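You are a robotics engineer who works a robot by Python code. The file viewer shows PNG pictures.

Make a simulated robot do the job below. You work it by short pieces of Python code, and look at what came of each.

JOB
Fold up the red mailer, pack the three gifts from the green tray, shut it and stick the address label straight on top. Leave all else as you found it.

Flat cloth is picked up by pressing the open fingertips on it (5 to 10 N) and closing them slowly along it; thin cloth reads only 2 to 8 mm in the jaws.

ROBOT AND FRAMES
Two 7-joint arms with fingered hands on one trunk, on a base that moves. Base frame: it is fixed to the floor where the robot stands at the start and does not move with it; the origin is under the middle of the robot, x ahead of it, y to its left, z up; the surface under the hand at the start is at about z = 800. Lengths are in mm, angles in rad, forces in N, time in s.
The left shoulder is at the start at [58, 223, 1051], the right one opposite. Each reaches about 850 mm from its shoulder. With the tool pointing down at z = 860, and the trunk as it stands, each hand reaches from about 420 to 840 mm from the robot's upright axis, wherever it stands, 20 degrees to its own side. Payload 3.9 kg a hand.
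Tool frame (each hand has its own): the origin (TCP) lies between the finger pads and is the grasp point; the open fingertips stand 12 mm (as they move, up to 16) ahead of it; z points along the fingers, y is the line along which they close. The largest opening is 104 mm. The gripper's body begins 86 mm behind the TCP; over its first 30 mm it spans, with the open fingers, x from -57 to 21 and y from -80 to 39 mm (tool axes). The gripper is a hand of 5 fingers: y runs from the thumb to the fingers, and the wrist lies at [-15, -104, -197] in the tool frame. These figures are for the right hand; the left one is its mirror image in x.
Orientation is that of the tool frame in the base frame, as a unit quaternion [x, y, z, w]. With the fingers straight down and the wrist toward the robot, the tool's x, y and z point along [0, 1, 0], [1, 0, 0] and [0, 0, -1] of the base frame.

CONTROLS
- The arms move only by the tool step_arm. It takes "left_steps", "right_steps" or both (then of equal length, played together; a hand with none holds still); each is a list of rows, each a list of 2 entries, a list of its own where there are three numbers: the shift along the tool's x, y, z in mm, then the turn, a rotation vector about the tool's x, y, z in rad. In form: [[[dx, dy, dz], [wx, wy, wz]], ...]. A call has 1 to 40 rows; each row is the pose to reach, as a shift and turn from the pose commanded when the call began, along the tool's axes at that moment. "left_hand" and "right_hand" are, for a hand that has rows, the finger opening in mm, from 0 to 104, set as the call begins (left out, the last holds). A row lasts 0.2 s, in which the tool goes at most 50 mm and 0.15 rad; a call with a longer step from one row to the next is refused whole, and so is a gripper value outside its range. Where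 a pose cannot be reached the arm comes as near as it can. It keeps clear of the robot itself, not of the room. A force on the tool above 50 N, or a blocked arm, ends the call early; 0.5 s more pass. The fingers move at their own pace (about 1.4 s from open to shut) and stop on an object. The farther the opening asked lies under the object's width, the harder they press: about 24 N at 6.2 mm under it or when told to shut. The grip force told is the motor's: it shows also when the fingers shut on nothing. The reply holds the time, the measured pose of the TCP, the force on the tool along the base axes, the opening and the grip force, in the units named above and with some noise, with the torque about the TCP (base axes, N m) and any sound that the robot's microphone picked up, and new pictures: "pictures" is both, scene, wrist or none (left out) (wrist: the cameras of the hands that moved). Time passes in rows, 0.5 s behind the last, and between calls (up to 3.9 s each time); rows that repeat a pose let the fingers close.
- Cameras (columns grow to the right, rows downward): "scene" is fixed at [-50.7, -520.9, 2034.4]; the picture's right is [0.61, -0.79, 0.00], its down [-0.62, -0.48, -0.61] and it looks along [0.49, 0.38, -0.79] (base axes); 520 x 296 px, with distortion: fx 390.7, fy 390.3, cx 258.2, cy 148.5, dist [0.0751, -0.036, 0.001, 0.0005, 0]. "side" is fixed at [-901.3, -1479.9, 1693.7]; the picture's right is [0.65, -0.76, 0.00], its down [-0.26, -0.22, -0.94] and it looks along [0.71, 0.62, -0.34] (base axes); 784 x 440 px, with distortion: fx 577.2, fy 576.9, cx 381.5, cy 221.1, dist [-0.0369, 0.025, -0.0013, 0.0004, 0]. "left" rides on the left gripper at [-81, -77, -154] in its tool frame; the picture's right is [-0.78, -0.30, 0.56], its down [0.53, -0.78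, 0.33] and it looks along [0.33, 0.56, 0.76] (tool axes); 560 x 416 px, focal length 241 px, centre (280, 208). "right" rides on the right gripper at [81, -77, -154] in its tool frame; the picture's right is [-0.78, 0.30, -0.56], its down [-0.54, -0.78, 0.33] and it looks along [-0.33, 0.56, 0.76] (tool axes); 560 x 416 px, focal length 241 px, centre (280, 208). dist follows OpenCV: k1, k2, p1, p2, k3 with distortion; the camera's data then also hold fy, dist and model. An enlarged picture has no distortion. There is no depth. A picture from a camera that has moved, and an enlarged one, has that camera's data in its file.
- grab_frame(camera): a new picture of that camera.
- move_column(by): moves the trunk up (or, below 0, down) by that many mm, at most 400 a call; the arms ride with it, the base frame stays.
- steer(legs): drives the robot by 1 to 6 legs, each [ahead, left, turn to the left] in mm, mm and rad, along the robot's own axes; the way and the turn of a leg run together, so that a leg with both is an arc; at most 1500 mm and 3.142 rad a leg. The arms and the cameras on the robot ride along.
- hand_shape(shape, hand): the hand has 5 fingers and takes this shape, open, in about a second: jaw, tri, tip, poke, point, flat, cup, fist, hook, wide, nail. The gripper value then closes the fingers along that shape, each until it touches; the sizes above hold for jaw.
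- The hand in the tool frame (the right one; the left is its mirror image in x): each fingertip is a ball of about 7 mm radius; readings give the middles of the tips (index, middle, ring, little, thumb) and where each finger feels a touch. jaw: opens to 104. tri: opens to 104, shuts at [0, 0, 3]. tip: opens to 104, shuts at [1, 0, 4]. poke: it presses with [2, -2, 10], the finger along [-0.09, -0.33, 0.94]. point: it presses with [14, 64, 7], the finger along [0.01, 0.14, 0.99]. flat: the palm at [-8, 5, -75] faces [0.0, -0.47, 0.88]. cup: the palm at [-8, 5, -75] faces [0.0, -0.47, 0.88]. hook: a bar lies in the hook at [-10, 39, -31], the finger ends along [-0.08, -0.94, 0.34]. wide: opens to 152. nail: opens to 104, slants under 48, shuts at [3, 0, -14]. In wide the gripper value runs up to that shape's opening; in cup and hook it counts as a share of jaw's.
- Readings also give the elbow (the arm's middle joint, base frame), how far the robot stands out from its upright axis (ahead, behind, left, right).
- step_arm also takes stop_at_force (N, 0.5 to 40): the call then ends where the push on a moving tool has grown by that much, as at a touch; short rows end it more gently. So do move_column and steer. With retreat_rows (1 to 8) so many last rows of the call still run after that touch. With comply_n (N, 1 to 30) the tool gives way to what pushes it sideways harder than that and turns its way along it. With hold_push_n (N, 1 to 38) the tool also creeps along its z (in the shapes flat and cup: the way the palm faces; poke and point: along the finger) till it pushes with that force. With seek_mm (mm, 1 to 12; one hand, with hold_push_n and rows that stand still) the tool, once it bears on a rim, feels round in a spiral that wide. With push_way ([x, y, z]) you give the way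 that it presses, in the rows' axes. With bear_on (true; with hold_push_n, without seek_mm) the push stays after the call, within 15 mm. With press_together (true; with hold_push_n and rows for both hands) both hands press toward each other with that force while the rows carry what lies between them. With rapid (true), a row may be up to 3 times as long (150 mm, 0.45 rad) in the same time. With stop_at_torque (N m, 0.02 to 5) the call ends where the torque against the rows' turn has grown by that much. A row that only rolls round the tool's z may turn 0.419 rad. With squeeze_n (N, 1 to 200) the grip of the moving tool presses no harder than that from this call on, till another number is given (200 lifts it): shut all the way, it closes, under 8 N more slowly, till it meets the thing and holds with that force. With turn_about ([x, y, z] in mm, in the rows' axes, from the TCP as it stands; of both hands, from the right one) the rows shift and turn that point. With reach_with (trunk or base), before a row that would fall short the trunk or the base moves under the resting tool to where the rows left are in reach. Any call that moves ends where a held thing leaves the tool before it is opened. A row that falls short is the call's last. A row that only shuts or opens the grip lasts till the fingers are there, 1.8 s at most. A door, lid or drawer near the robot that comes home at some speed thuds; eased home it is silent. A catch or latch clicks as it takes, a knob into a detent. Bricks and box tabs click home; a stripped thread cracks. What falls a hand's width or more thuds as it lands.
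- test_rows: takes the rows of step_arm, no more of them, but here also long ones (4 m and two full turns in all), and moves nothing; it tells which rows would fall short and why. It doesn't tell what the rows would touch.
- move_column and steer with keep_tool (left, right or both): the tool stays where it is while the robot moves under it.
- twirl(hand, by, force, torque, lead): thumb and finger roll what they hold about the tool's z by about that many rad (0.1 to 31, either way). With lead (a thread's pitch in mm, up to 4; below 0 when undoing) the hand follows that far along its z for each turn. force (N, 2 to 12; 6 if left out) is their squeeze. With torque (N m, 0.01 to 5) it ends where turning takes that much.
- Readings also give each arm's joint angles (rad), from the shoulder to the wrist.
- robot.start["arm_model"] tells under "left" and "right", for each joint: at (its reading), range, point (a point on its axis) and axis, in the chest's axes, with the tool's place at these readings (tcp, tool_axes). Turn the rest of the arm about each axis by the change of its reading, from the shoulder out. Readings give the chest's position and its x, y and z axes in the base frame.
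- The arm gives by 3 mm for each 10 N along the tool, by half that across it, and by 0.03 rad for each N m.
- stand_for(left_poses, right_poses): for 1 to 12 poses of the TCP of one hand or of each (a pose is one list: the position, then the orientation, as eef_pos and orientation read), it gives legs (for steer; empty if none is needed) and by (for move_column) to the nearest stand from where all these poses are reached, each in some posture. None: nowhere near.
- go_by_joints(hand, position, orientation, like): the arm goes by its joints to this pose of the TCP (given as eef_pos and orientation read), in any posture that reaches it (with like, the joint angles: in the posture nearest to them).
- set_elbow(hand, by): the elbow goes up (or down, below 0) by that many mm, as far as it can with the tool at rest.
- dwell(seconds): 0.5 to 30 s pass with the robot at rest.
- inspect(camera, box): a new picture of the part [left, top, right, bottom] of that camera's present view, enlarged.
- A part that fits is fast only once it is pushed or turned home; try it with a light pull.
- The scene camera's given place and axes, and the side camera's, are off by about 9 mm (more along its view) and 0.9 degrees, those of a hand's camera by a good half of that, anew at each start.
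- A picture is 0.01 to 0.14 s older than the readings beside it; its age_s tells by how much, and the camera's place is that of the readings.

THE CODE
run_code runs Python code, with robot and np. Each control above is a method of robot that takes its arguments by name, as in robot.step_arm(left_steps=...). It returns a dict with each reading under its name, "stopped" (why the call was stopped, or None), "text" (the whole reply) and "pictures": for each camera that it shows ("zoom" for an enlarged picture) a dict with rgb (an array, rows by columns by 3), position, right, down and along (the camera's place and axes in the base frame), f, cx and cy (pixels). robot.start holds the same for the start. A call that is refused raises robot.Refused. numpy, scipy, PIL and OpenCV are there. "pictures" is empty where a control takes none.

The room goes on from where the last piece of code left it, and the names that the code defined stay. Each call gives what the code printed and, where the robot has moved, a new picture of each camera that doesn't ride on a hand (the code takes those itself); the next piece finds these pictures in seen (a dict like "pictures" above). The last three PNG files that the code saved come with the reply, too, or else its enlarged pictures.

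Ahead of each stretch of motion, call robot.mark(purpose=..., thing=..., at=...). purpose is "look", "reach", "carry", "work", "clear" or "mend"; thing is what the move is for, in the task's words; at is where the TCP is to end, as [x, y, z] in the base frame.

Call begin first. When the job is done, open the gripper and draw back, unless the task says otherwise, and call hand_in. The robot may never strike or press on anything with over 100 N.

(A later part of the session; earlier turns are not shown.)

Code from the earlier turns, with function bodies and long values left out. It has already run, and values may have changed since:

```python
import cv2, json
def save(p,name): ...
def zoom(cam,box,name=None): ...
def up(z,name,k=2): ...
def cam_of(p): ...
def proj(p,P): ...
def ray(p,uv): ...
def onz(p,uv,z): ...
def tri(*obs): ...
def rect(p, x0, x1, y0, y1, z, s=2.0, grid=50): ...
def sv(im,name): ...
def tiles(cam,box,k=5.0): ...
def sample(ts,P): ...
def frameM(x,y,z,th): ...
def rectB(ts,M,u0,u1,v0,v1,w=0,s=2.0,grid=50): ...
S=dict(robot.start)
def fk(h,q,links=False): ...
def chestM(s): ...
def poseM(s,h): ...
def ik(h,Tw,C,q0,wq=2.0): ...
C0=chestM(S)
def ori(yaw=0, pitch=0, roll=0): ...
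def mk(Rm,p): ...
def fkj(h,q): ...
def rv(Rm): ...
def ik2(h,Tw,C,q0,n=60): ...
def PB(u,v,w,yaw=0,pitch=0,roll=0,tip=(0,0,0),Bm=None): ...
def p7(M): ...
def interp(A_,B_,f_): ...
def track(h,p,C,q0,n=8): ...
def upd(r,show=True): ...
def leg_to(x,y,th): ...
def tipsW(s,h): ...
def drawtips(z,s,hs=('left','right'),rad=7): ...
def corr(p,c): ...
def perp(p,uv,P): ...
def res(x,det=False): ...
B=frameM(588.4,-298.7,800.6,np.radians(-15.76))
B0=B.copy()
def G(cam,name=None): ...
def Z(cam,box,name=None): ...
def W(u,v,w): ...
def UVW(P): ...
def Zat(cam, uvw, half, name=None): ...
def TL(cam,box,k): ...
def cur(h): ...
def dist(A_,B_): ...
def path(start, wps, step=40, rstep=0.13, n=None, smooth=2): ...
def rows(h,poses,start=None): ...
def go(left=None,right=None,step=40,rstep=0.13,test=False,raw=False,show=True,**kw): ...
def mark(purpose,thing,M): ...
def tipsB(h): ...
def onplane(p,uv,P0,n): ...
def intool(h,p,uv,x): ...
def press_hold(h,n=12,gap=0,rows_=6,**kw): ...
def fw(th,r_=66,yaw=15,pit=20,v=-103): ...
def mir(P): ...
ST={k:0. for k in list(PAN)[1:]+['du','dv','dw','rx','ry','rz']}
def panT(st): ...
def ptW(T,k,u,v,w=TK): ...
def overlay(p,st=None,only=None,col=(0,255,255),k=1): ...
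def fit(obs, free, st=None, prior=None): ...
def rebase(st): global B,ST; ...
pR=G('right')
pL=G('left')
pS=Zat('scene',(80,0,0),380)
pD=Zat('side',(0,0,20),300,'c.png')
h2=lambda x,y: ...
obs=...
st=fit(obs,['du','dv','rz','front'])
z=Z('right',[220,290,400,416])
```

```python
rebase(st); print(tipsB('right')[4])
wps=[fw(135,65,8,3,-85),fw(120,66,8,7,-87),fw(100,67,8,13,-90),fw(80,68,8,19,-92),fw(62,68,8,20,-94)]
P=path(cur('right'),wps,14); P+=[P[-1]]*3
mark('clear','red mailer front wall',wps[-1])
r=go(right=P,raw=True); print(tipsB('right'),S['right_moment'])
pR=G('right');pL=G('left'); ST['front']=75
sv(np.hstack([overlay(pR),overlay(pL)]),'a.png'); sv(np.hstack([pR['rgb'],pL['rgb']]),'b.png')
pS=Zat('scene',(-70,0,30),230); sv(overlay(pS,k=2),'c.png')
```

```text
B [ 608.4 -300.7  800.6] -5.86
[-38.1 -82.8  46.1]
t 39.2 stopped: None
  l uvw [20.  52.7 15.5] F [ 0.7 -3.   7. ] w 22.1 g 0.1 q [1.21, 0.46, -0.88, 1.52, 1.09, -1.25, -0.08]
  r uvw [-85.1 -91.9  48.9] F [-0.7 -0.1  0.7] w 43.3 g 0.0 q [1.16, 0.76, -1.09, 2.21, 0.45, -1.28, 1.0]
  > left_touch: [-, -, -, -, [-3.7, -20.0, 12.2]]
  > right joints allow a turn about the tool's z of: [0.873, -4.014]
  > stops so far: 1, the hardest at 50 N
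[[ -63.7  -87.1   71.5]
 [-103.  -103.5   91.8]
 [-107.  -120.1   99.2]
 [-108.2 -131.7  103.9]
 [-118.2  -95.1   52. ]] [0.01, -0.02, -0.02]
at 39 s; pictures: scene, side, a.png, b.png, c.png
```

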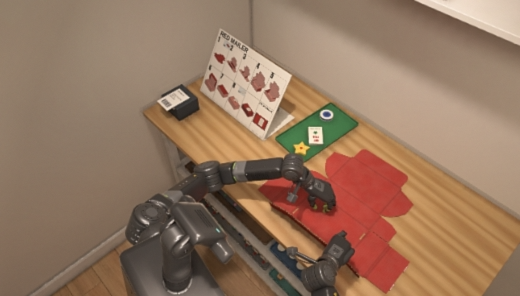

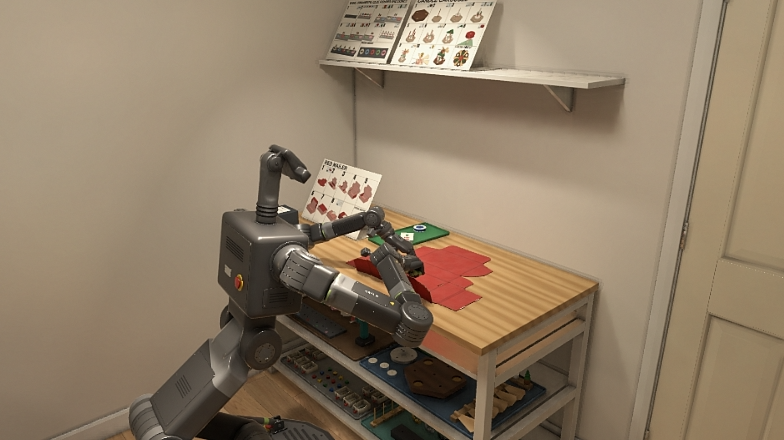

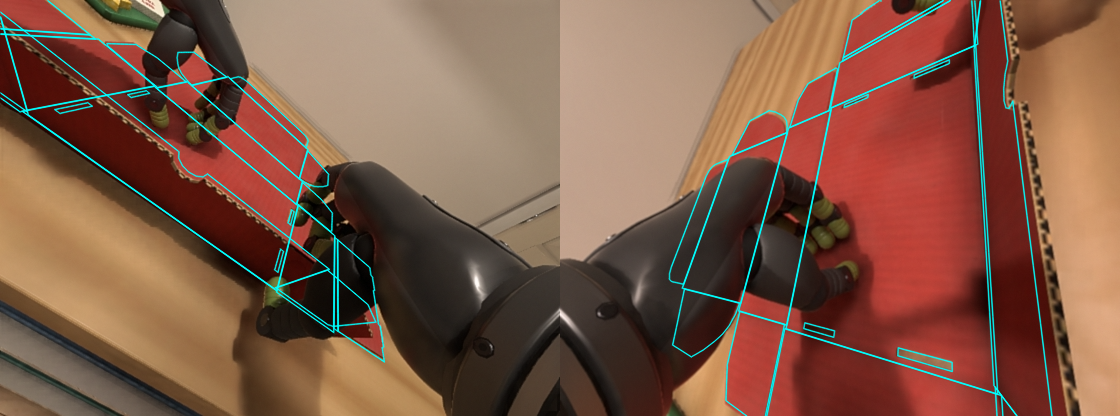

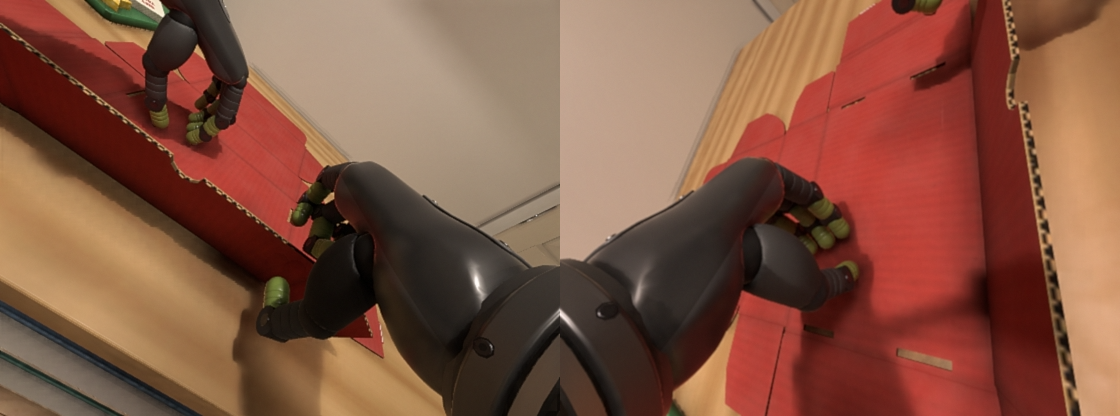

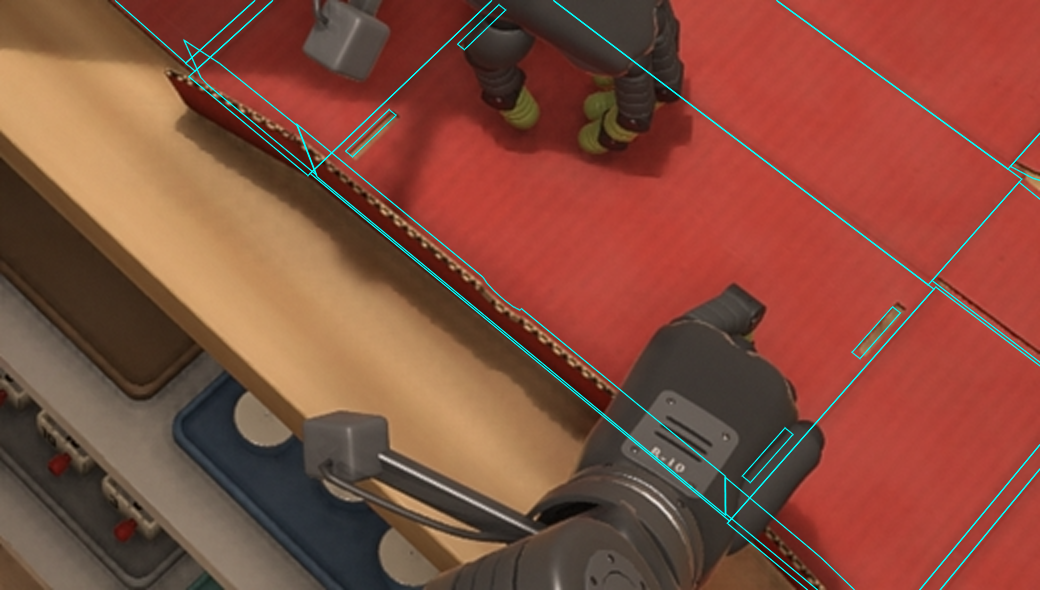

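```python
obs=[(pL,(259,330),'base',(40.5,114.3)),(pL,(293,101),'base',(40.5,-114.3)),(pL,(365,360),'base',(-40.5,114.3)),(pL,(370,69),'base',(-40.5,-114.3)),
(pR,(20,39),'front',(-151.5,10.5,1.5),(-151.5,100,1.5)),(pR,(260,218),'front',(-151.5,10.5,1.5),(-151.5,100,1.5)),(pL,(510,380),'front',(-151.5,10.5,1.5),(-151.5,100,1.5)),
(pS,h2(170,73),'earFL',(-133.7,189.9,1.5))]
st=fit(obs,['du','dv','rz','front','earFL']); rebase(st); ST['earFR']=-10
z2=Z('right',[275,150,385,232]); sv(cv2.resize(drawtips(z2,S,('right',)),None,fx=2,fy=2),'a.png')
IX=np.array([1.8,28.2,-13.8])
def bw(th,r_=200,yaw=15,pit=-10,v=-132,off=9):
    t=np.radians(th); d=np.array([np.cos(t),np.sin(t)]); n=np.array([np.sin(t),-np.cos(t)])
    p=np.array([76.3,1.5])+r_*d+off*n
    return PB(p[0],v,p[1],yaw,pit,tip=IX)
def chest_at(u,v,psi,dz=0):
    C=B@frameM(u,v,-B[2,3],np.radians(psi))@C0; C[2,3]+=dz; return C
def chain(h,ps,C,q=None):
    q=np.array(S[h+'_joint angles']) if q is None else q; o=[]
    for p in ps:
        q,e=track(h,p,C,q,4); o.append((round(e),round(q[3],1)))
    return o
rp=[PB(296,-132,9,15,-10,tip=IX),bw(45),bw(90),bw(120,pit=-10),bw(150,pit=-15)]
lp=[PB(-20,20,3,-50,2,tip=(0,0,11)),PB(0,240,3,0,2,tip=(0,0,11))]
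for u,v,psi in((-500,0,10),(-500,0,20),(-520,0,20),(-520,50,20),(-520,50,30),(-540,50,30),(-500,50,10)):
    C=chest_at(u,v,psi); print((u,v,psi),chain('right',rp,C),chain('left',lp,C))
print(UVW(np.r_[S['robot x, y, heading'][:2],800]))
```

```text
{'du': 0.1, 'dv': -0.7, 'rz': 0.9, 'front': 73.6, 'earFL': -8.4} res [ 0.5 -0.4  0.9  0.4  0.5 -2.1 -1.5 -0.2  1.1 -0.5 -0.3 -2.5 -1.6]
B [ 608.5 -301.4  800.6] -4.95
(-500, 0, 10) [(0, np.float64(0.6)), (0, np.float64(1.2)), (0, np.float64(1.8)), (0, np.float64(2.2)), (0, np.float64(2.5))] [(0, np.float64(1.8)), (0, np.float64(2.0))]
(-500, 0, 20) [(0, np.float64(1.0)), (0, np.float64(1.4)), (0, np.float64(1.9)), (0, np.float64(2.3)), (21, np.float64(2.5))] [(0, np.float64(1.6)), (0, np.float64(1.8))]
(-520, 0, 20) [(0, np.float64(0.8)), (0, np.float64(1.3)), (0, np.float64(1.8)), (0, np.float64(2.2)), (6, np.float64(2.5))] [(0, np.float64(1.6)), (0, np.float64(1.8))]
(-520, 50, 20) [(0, np.float64(0.8)), (0, np.float64(1.3)), (0, np.float64(1.8)), (0, np.float64(2.2)), (5, np.float64(2.5))] [(0, np.float64(1.5)), (0, np.float64(1.8))]
(-520, 50, 30) [(0, np.float64(1.0)), (0, np.float64(1.4)), (0, np.float64(1.9)), (0, np.float64(2.3)), (24, np.float64(2.5))] [(0, np.float64(1.3)), (0, np.float64(1.6))]
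(-540, 50, 30) [(0, np.float64(0.9)), (0, np.float64(1.3)), (0, np.float64(1.9)), (0, np.float64(2.3)), (9, np.float64(2.5))] [(0, np.float64(1.2)), (0, np.float64(1.5))]
(-500, 50, 10) [(0, np.float64(0.6)), (0, np.float64(1.2)), (0, np.float64(1.8)), (0, np.float64(2.2)), (0, np.float64(2.5))] [(0, np.float64(1.7)), (0, np.float64(2.0))]
[-582.52888213  101.82118773   -0.6       ]
at 39 s; pictures: a.png
```

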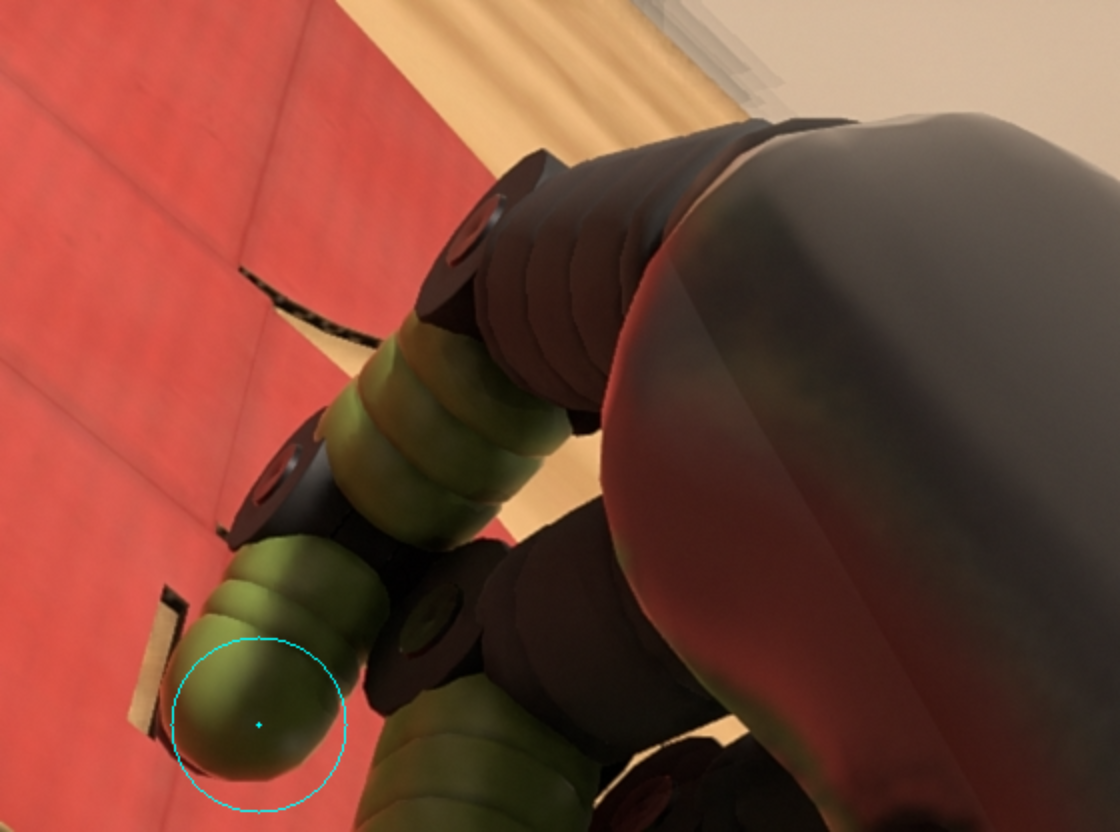

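```python
print(S['right_fingertips'])
for xx in(9,11,13): print(intool('right',z2,h2(275,477),xx),intool('right',z2,h2(474,232),xx+2),intool('right',z2,h2(250,693),xx-9))
z3=Z('left',[300,0,420,60]); sv(cv2.resize(drawtips(z3,S,('right',)),None,fx=2,fy=2),'a.png')
```

```text
[[1.8, 28.2, -13.8], [-9.1, -3.6, -46.9], [-25.0, -6.9, -56.0], [-36.4, -7.9, -61.3], [1.2, -30.2, -14.2]]
[  9.   47.7 -16.8] [ 11.   60.8 -38.9] [ 0.  34.8 -7.8]
[ 11.   44.4 -20.5] [ 13.   57.1 -42.1] [  2.   32.2 -11.2]
[ 13.   41.1 -24.1] [ 15.   53.3 -45.2] [  4.   29.6 -14.7]
at 39 s; pictures: a.png
```

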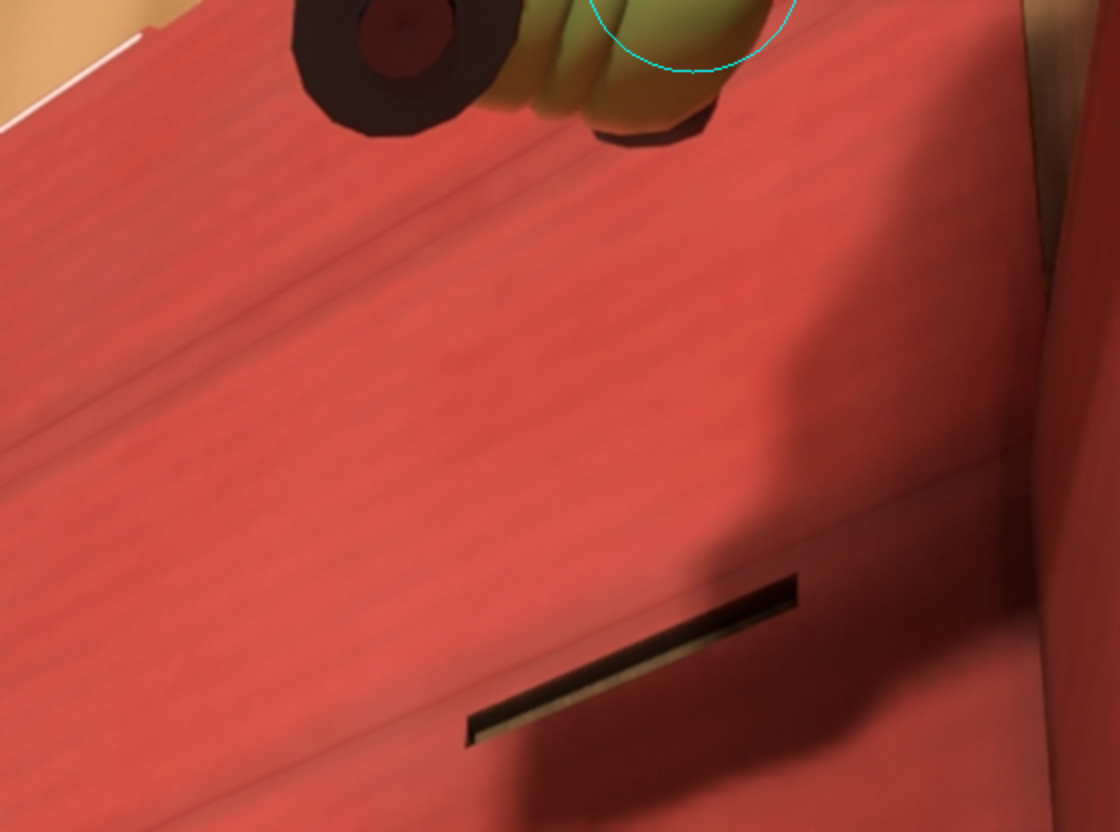

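```python
def robM(s=None):
    s=S if s is None else s; x_,y_,t_=s['robot x, y, heading']; return frameM(x_,y_,0,t_)
def standM(u,v,psi): return B@frameM(u,v,-B[2,3],np.radians(psi))
def edge_gap(M): 
    P0=(B0@np.array([-148.5,0,0,1]))[:2]; P1=(B0@np.array([-123,-191,0,1]))[:2]; d=(P1-P0)/np.linalg.norm(P1-P0); n=np.array([-d[1],d[0]]); return float((P0-M[:2,3])@n)
def drive(M,**kw): return upd(robot.steer(legs=[leg_to(M[0,3],M[1,3],np.arctan2(M[1,0],M[0,0]))],**kw))
St=standM(-508,30,14); print(St[:2,3],edge_gap(St))
NI=np.array([1.8,21.4,-5.7])
hr=PB(270,-135,100,-10,-7,tip=NI); hl=PB(-15,25,105,-45,0,tip=(0,0,12))
back=robM()@np.linalg.inv(St)
hr0,hl0=back@hr,back@hl; print(UVW(hr0[:3,3]),UVW(hl0[:3,3]))
u0=cur('right').copy(); u0[2,3]+=55; l0=cur('left').copy(); l0[2,3]+=75
go(left=[l0,hl0],right=[u0,hr0],test=True)
```

```text
[ 104.95187803 -227.68576264] 341.43898625839756
[  34.50117138 -364.54390726   96.95049088] [-137.53384117 -110.43670617  117.        ]
test: every row is in reach
left fingertips at the last pose, as now bent (base frame): [[461.0, -416.0, 907.0], [478.0, -411.0, 907.0], [493.0, -408.0, 911.0], [509.0, -405.0, 923.0], [458.0, -381.0, 909.0]]
right fingertips at the last pose, as now bent (base frame): [[636.0, -686.0, 909.0], [607.0, -675.0, 945.0], [595.0, -686.0, 955.0], [588.0, -694.0, 961.0], [591.0, -648.0, 917.0]]
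at 39 s; pictures: scene, side
```

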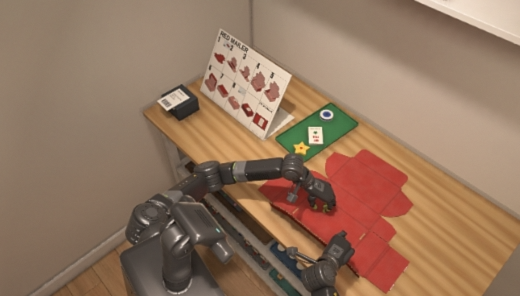

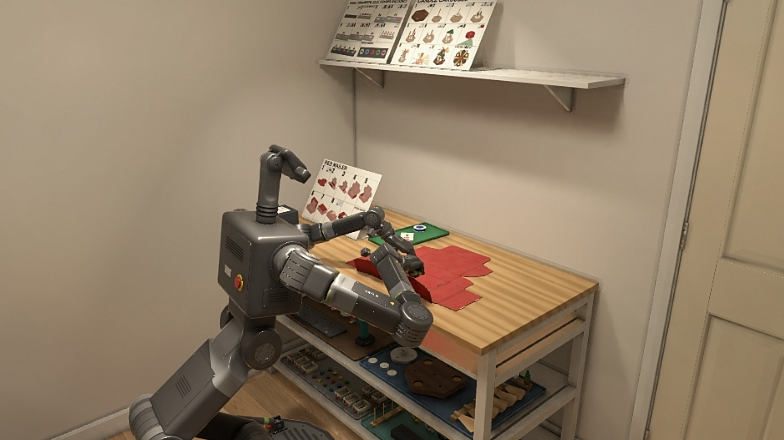

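```python
hr=PB(165,-135,85,-5,0,tip=NI); hl=PB(-15,25,22,-45,0,tip=(0,0,12))
u0=cur('right').copy(); u0[2,3]+=45; u1=PB(0,-110,110,3,10,tip=NI); l0=cur('left').copy(); l0[2,3]+=16
go(left=[l0,hl],right=[u0,u1,hr],test=True)
mark('reach','red mailer back wall and lid',hr)
r=go(left=[l0,hl],right=[u0,u1,hr],left_hand=40)
r=drive(St,keep_tool='both'); print(S['robot x, y, heading'],S['chest position'],tipsB('left'))
G('right','a.png')
```

```text
test: every row is in reach
left fingertips at the last pose, as now bent (base frame): [[602.0, -289.0, 825.0], [615.0, -278.0, 825.0], [628.0, -269.0, 829.0], [641.0, -259.0, 841.0], [585.0, -260.0, 826.0]]
right fingertips at the last pose, as now bent (base frame): [[768.0, -451.0, 895.0], [734.0, -456.0, 928.0], [728.0, -471.0, 937.0], [726.0, -481.0, 943.0], [710.0, -441.0, 896.0]]
t 41.4 stopped: None
  l uvw [-14.8  27.7  28.9] F [0.8 0.6 0.1] w 41.1 g 0.1 q [1.22, 0.39, -0.93, 1.69, 0.84, -1.42, 0.4]
  r uvw [ 144.8 -132.9   79.3] F [-0.  -0.7  0.8] w 43.3 g 0.0 q [1.61, 0.13, -1.04, 0.73, 0.84, -1.2, 0.41]
  > left joints allow a turn about the tool's z of: [1.92, -2.618]
  > right joints allow a turn about the tool's z of: [0.698, -0.524]
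  > stops so far: 1, the hardest at 50 N
t 45.4 stopped: None
  l uvw [-14.9  28.8  29.5] F [-0.   0.1  0.3] w 41.1 g 0.1 q [1.25, 0.11, -1.07, 1.68, 0.9, -1.4, 0.28]
  r uvw [ 144.  -131.9   78.4] F [-0.4  0.8 -0.2] w 43.3 g 0.0 q [1.36, 0.92, -0.96, 1.75, 0.83, -1.55, 0.97]
  > stops so far: 1, the hardest at 50 N
[105.5, -228.2, 0.158] [126.5, -225.0, 1056.7] [[  0.2   5.3  24.9]
 [ 12.1  17.8  25.9]
 [ 22.6  28.6  29.5]
 [ 36.6  39.7  41.6]
 [-35.   49.5  26.8]]
at 45 s; pictures: scene, side, a.png
```

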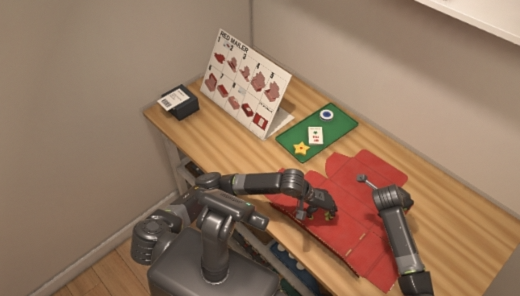

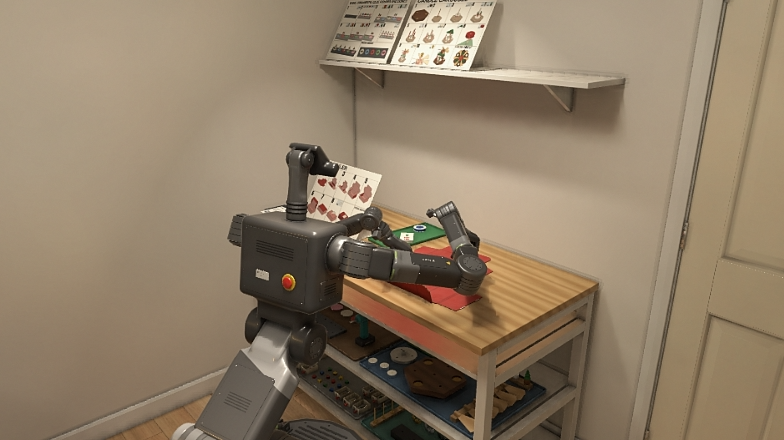

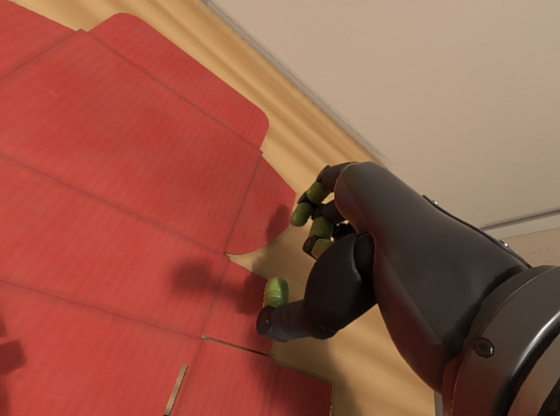

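```python
pR=G('right')
obs=[(pR,(80,30),'lid',(301.7,110)),(pR,(262,151),'lid',(301.7,-110)),(pR,(176,390),'base',(40.5,-114.3)),(pR,(331,380),'rollR',(70.8,-275.3)),(pR,(226,253),'lid',(152.5,-110))]
st=fit(obs,['du','dv','rz']); rebase(st)
mark('work','red mailer base',W(-15,28,14))
r=press_hold('left',20,12,7)
hr=PB(297,-133,14,-10,-7,tip=NI)
mark('reach','red mailer lid flap',hr)
go(right=[PB(270,-133,40,-9,-6,tip=NI),hr],test=True)
r=go(right=[PB(270,-133,40,-9,-6,tip=NI),hr]); print(tipsB('right'))
z=Zat('right',(285,-135,5),45); sv(overlay(z,k=2),'a.png'); z=Zat('side',(285,-135,25),70); sv(overlay(z),'b.png')
```

```text
{'du': 0.3, 'dv': -1.7, 'rz': 0.1} res [-0.3 -1.6  0.5  0.7  1.9 -1.3  0.9  1.4 -2.2  0.3]
B [ 608.6 -303.1  800.6] -4.84
t 47.4 stopped: None
  l uvw [-13.3  27.3  13.7] F [ 2.1 -1.3 18.6] w 34.8 g 0.7 q [1.22, 0.11, -1.08, 1.67, 0.87, -1.35, 0.27]
  r uvw [ 143.2 -130.9   78.1] F [-0.3  0.5  0.6] w 43.3 g 0.1 q [1.36, 0.92, -0.96, 1.75, 0.83, -1.55, 0.97]
  > left_touch: [[-10.1, 25.6, 10.7], [7.2, 22.8, 10.9], -, -, [-4.0, -19.9, 10.6]]
  > left joints allow a turn about the tool's z of: [1.92, -2.269]
  > stops so far: 1, the hardest at 50 N
test: every row is in reach
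right fingertips at the last pose, as now bent (base frame): [[902.0, -463.0, 823.0], [872.0, -466.0, 860.0], [866.0, -481.0, 869.0], [863.0, -491.0, 875.0], [845.0, -448.0, 831.0]]
t 49.5 stopped: None
  l uvw [-13.4  27.4  13.7] F [ 1.8 -2.5 19.8] w 36.5 g 1.1 q [1.22, 0.11, -1.08, 1.67, 0.87, -1.35, 0.27]
  r uvw [ 274.5 -131.7   12.2] F [ 0.7  0.1 -0.1] w 43.3 g 0.0 q [1.47, 0.53, -0.99, 0.83, 0.8, -1.3, 0.63]
  > left_touch: [[-10.4, 24.7, 10.5], [6.4, 25.0, 11.1], -, -, [-4.2, -20.5, 11.0]]
  > right joints allow a turn about the tool's z of: [0.698, -0.873]
  > stops so far: 1, the hardest at 50 N
[[ 304.1 -134.9   22.4]
 [ 275.2 -141.    59.2]
 [ 270.4 -156.3   68.6]
 [ 268.2 -167.5   74. ]
 [ 246.9 -125.7   30. ]]
at 50 s; pictures: scene, side, a.png, b.png
```

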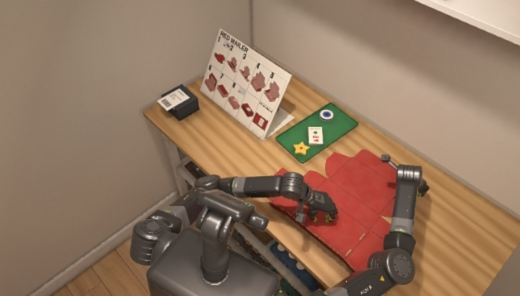

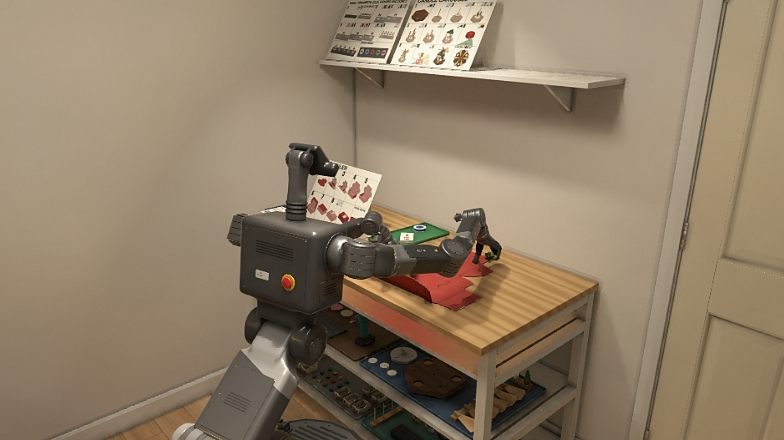

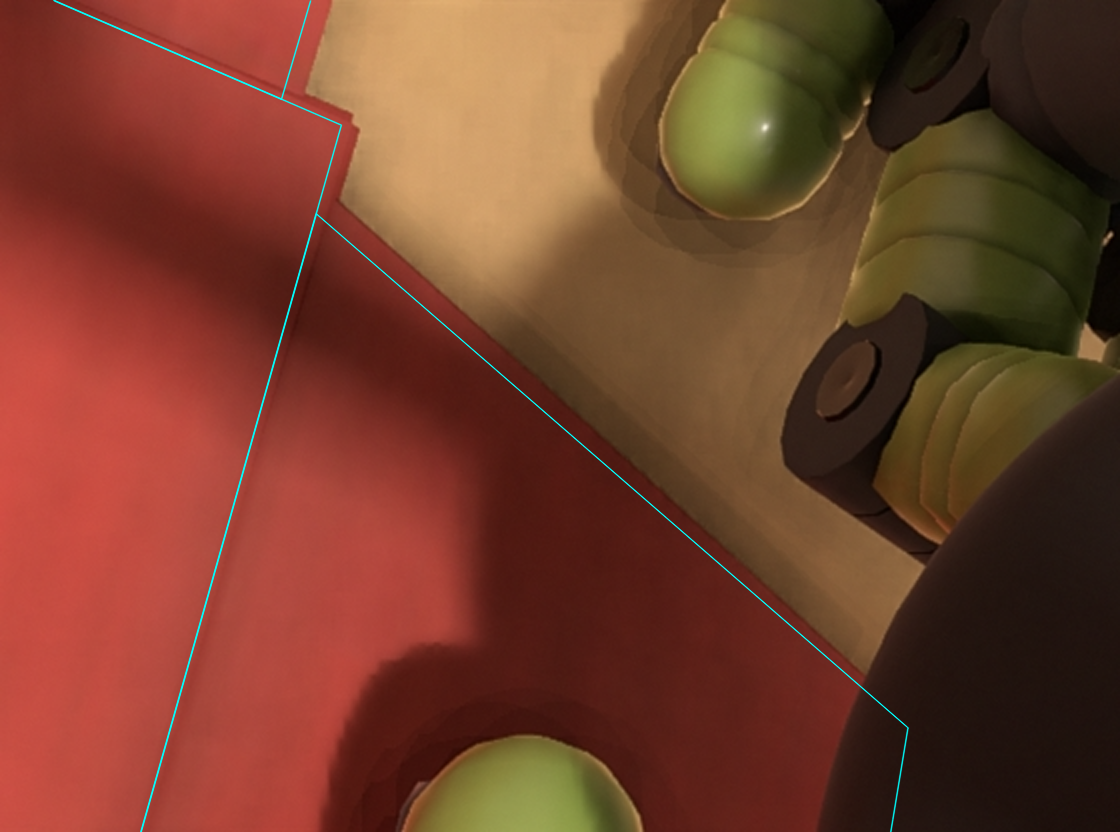

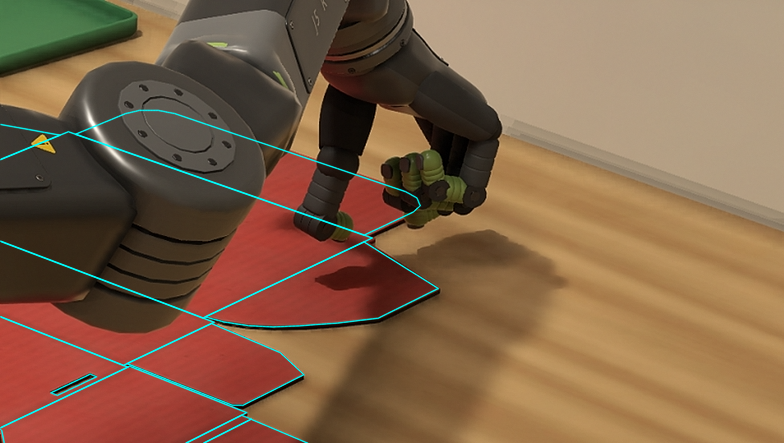

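```python
def shifted(M,d): 
    M=M.copy(); M[:3,3]+=B[:3,:3]@np.array(d,float); return M
def down_way(h): return [float(v) for v in cur(h)[:3,:3].T@np.array([0,0,-1.])]
M=cur('right')
mark('work','red mailer lid flap',shifted(M,(-14,2,-14)))
P=[shifted(M,(0,0,-6)),shifted(M,(0,0,-10))]+[shifted(M,(0,0,-10))]*3
r=go(right=P,raw=True,hold_push_n=3,push_way=down_way('right')); print(tipsB('right'))
z=Zat('side',(285,-135,10),60); save(z,'b.png')
```

```text
t 50.9 stopped: None
  l uvw [-13.4  27.4  13.7] F [ 2.2 -2.  18. ] w 36.5 g 0.7 q [1.22, 0.11, -1.08, 1.67, 0.87, -1.35, 0.27]
  r uvw [ 275.4 -130.8   -3.9] F [0.5 0.  0.2] w 43.3 g 0.1 q [1.45, 0.52, -0.99, 0.82, 0.79, -1.27, 0.64]
  > left_touch: [[-10.9, 24.6, 10.6], [6.5, 24.8, 10.7], -, -, [-5.6, -20.1, 11.0]]
  > right joints allow a turn about the tool's z of: [0.698, -0.873]
  > stops so far: 1, the hardest at 50 N
[[ 304.9 -134.1    6.3]
 [ 276.  -140.1   43.1]
 [ 271.2 -155.4   52.5]
 [ 268.9 -166.6   57.9]
 [ 247.8 -124.8   13.9]]
at 51 s; pictures: scene, side, b.png
```

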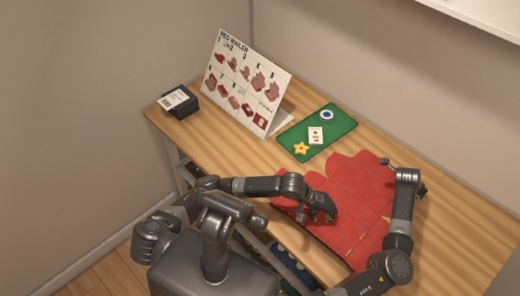

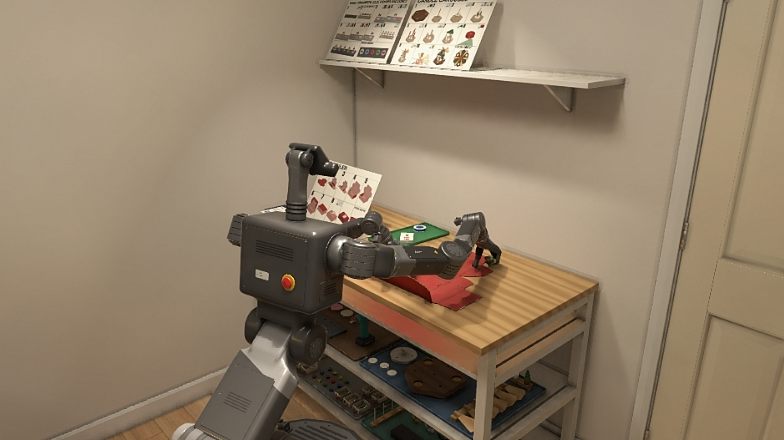

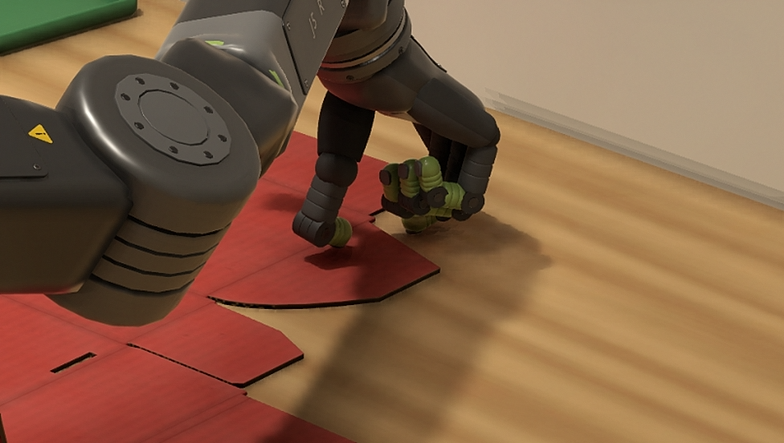

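```python
M=cur('right')
P=[M]*3+[shifted(M,(-d,d*0.2,0)) for d in(3,6,8,10,12,13.5,15)]+[shifted(M,(-15,3,0))]*2
r=go(right=P,raw=True,hold_push_n=3,push_way=down_way('right'),stop_at_force=10); print(tipsB('right'),S['right_fingertips'][0])
z=Zat('side',(285,-135,10),60); save(z,'b.png'); z=Zat('right',(285,-135,5),35,'a.png')
```

```text
t 53.7 stopped: None
  l uvw [-13.4  27.5  13.7] F [ 0.9 -1.8 18.8] w 36.5 g 1.1 q [1.22, 0.11, -1.08, 1.67, 0.87, -1.35, 0.27]
  r uvw [ 262.7 -128.    -3.8] F [2.9 0.4 4. ] w 43.3 g 0.0 q [1.41, 0.57, -0.99, 0.95, 0.78, -1.31, 0.7]
  > left_touch: [[-9.9, 25.7, 10.4], [7.3, 24.8, 11.3], -, -, [-4.9, -20.3, 11.2]]
  > right_touch: [[4.1, 25.7, -7.0], -, -, -, -]
  > right joints allow a turn about the tool's z of: [0.873, -1.047]
  > stops so far: 1, the hardest at 50 N
[[ 293.8 -132.1    6. ]
 [ 262.9 -137.5   43.2]
 [ 258.  -152.8   52.5]
 [ 255.7 -164.    57.9]
 [ 234.9 -122.1   13.8]] [1.3, 30.0, -13.4]
at 54 s; pictures: scene, side, b.png, a.png
```

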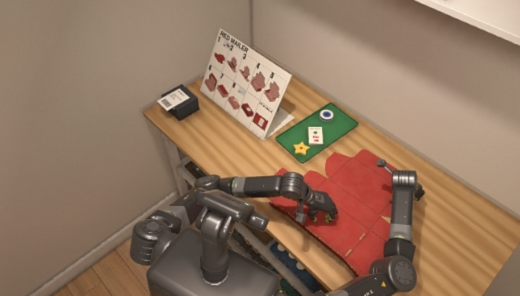

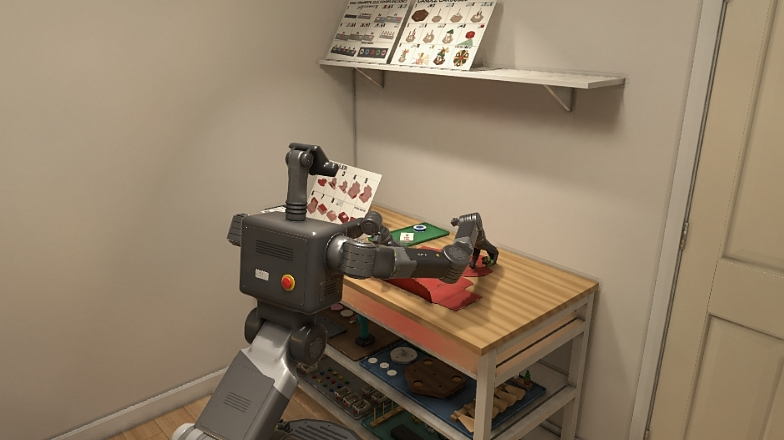

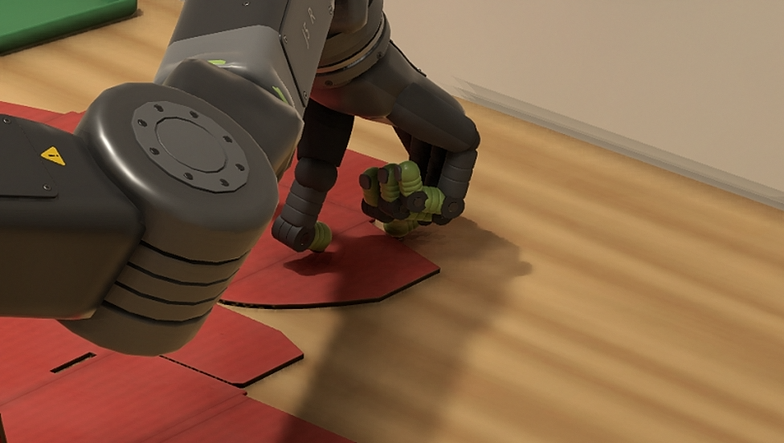

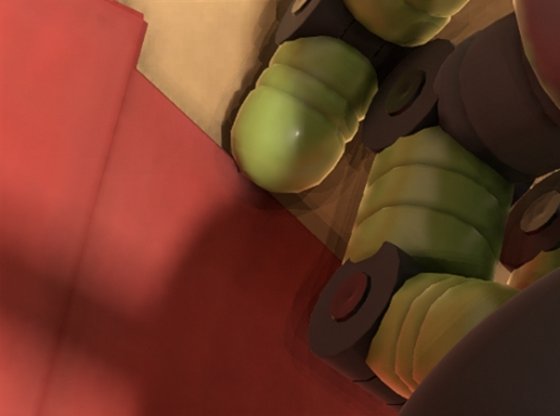

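```python
M=cur('right'); c0=UVW(M[:3,:3]@IX+M[:3,3]); print(c0)
def bw2(th,re,pit=-7,yaw=-10,v=-132):
    t=np.radians(th); p=np.array([76.3,1.5])+re*np.array([np.cos(t),np.sin(t)])+np.array([5.6,4.5])
    return PB(p[0],v,p[1],yaw,pit,tip=IX)
re=c0[0]-5.6-76.3-3.5; v0=c0[1]+0.7
P=[bw2(0,re+1,v=v0),bw2(0.3,re,v=v0),bw2(1.2,re,v=v0),bw2(3,re,v=v0)]+[bw2(t,re,-7-0.15*t,-10+0.15*t,v=v0) for t in(5.5,8.5,12,16,20,24,28,32,35)]
P+=[P[-1]]*2
mark('work','red mailer back wall and lid',P[-1])
r=go(right=P,raw=True,stop_at_force=12); print(tipsB('right'),S['right_fingertips'][0])
z=Zat('side',(200,-100,60),200); save(z,'b.png'); G('right','a.png')
```

```text
[ 292.14862024 -131.35863053    6.64831602]
t 59.9 stopped: None
  l uvw [-14.7  28.1  14.5] F [-0.3 -1.5 20.3] w 37.1 g 0.3 q [1.22, 0.11, -1.08, 1.67, 0.87, -1.35, 0.27]
  r uvw [ 218.1 -130.1  116.1] F [0.1 0.4 0.6] w 43.5 g 0.0 q [1.57, 0.61, -0.91, 1.07, 0.89, -1.64, 0.59]
  > left_touch: [[-10.3, 25.1, 11.1], [7.0, 25.6, 11.1], -, -, [-4.6, -22.3, 10.7]]
  > right joints allow a turn about the tool's z of: [1.047, -1.047]
  > stops so far: 1, the hardest at 50 N
[[ 249.6 -131.8  123.6]
 [ 224.  -139.5  162.7]
 [ 221.4 -155.1  172.4]
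 [ 220.5 -166.5  177.9]
 [ 191.9 -126.5  136.5]] [1.1, 29.1, -14.2]
at 60 s; pictures: scene, side, b.png, a.png
```

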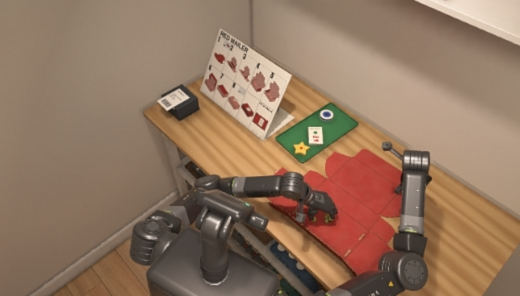

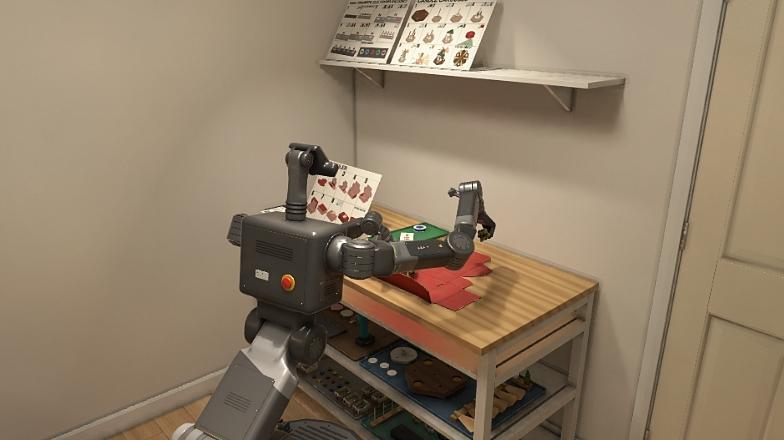

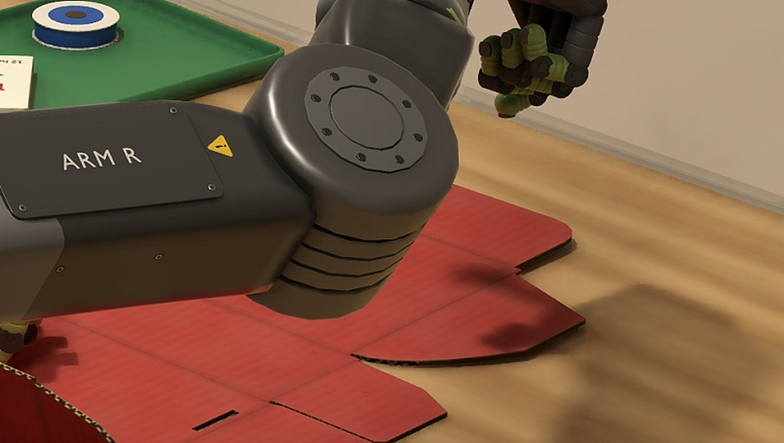

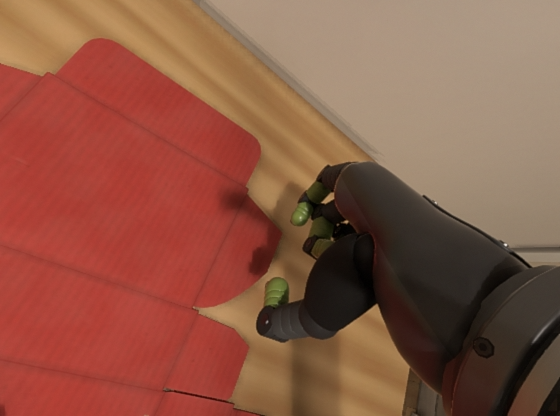

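```python
pD=Zat('side',(260,-130,5),110); sv(overlay(pD),'a.png'); save(pD,'b.png')
pR=G('right'); pZ=Zat('right',(230,-120,5),130); sv(overlay(pZ,k=2),'c.png')
```

```text
at 60 s; pictures: a.png, b.png, c.png
```

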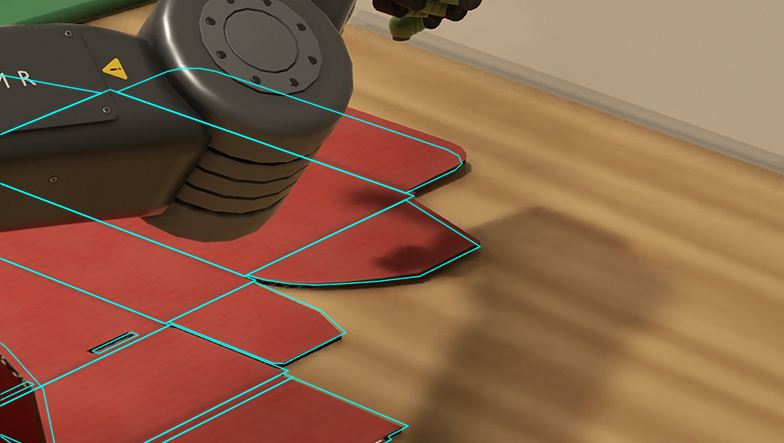

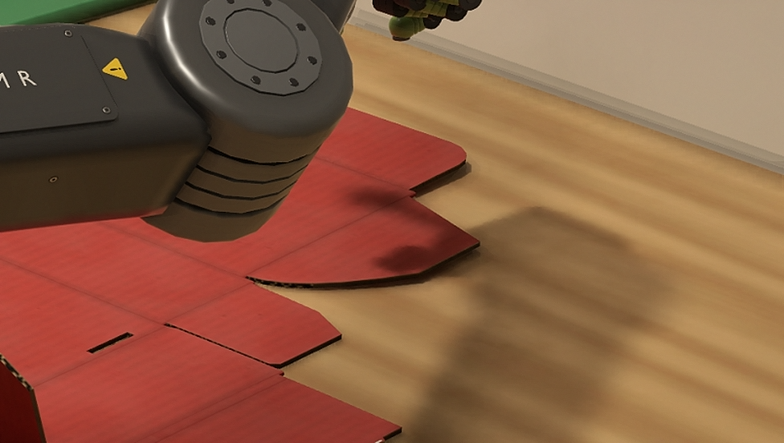

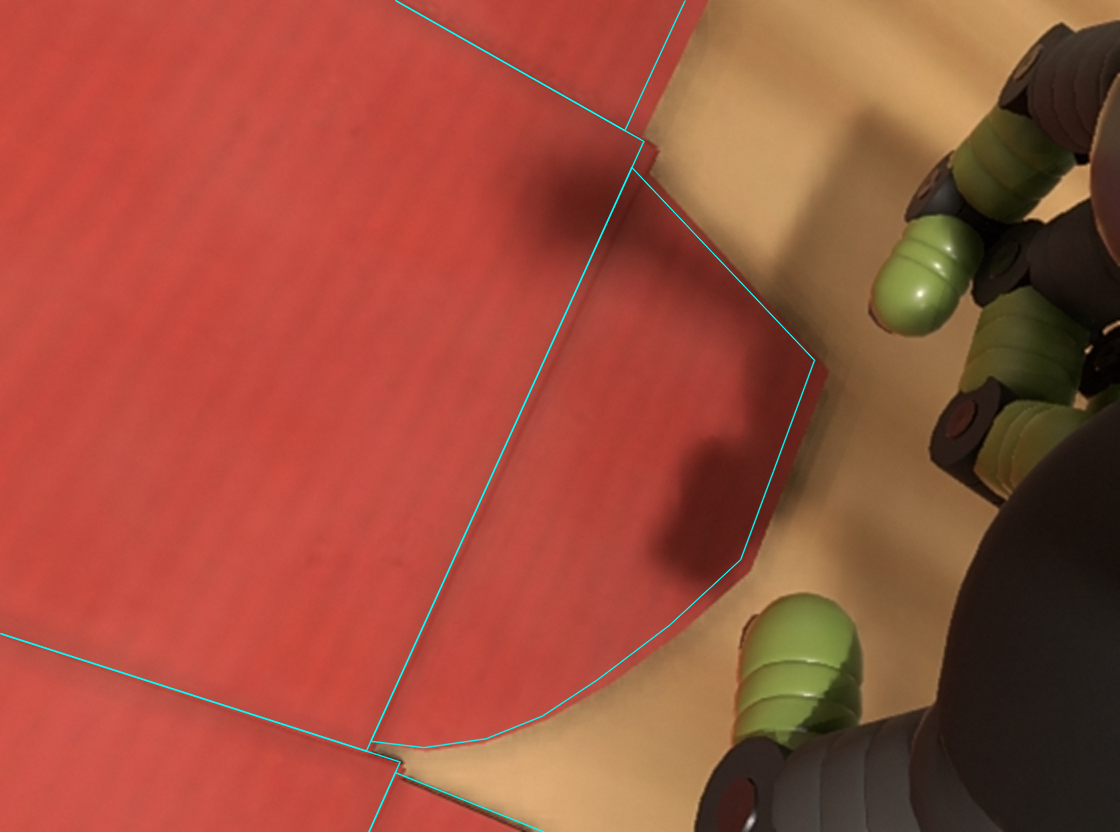

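```python
obs=[(pD,(401,430),'rollR',(70.8,-275.3)),(pD,(110,343),'base',(40.5,-114.3)),(pD,(341,337),'earBR',(133.7,-189.9)),(pD,(480,243),'flapR',(271.6,-175.5)),(pD,(416,193),'lid',(301.7,-110)),
(pZ,h2(829,371),'flapR',(271.6,-175.5)),(pZ,h2(751,570),'flapR',(217.4,-175.5)),(pZ,h2(658,149),'lid',(301.7,-110)),(pZ,h2(404,763),'back',(151.5,-117.5))]
st=fit(obs,['du','dv','rz','back','flapR']); rebase(st)
def way(h,d): return [float(v) for v in cur(h)[:3,:3].T@(B[:3,:3]@np.array(d,float))]
a1=PB(303,-133,30,-10,-7,tip=IX); a2=PB(303,-133,7.5,-10,-7,tip=IX); a3=PB(295,-131.5,6.6,-10,-7,tip=IX)
mark('mend','red mailer lid flap',a3)
P=path(cur('right'),[a1],35)+[interp(a1,a2,.6),a2,interp(a2,a3,.5),a3]
r=go(right=P,raw=True); print(tipsB('right')[0],S['right_fingertips'][0])
z=Zat('side',(285,-135,10),50); save(z,'b.png'); z=Zat('right',(285,-135,5),35,'a.png')
```

```text
{'du': 1.0, 'dv': 2.2, 'rz': -1.1, 'back': 0.6, 'flapR': 1.7} res [-0.1 -1.2  0.6 -0.4  0.7 -2.   0.9 -0.5  0.8  0.5 -0.5  0.1 -0.5  0.5
 -0.3  0.1 -0.8  1.3]
B [ 609.7 -301.   800.6] -5.92
t 61.9 stopped: None
  l uvw [-16.   25.5  14.6] F [ 0.5 -1.4 20. ] w 37.1 g 0.2 q [1.22, 0.11, -1.08, 1.67, 0.87, -1.35, 0.27]
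  r uvw [ 267.2 -127.1   -4.7] F [-0.   0.4  1.3] w 43.6 g 0.0 q [1.41, 0.55, -0.96, 0.92, 0.75, -1.31, 0.7]
  > left_touch: [[-10.3, 25.2, 10.5], [7.1, 25.2, 11.0], -, -, [-3.9, -23.0, 10.7]]
  > right_touch: [[5.7, 26.2, -7.4], -, -, -, -]
  > right joints allow a turn about the tool's z of: [0.698, -0.873]
  > stops so far: 1, the hardest at 50 N
[ 297.5 -131.3    6. ] [1.1, 29.1, -14.2]
at 62 s; pictures: scene, side, b.png, a.png
```

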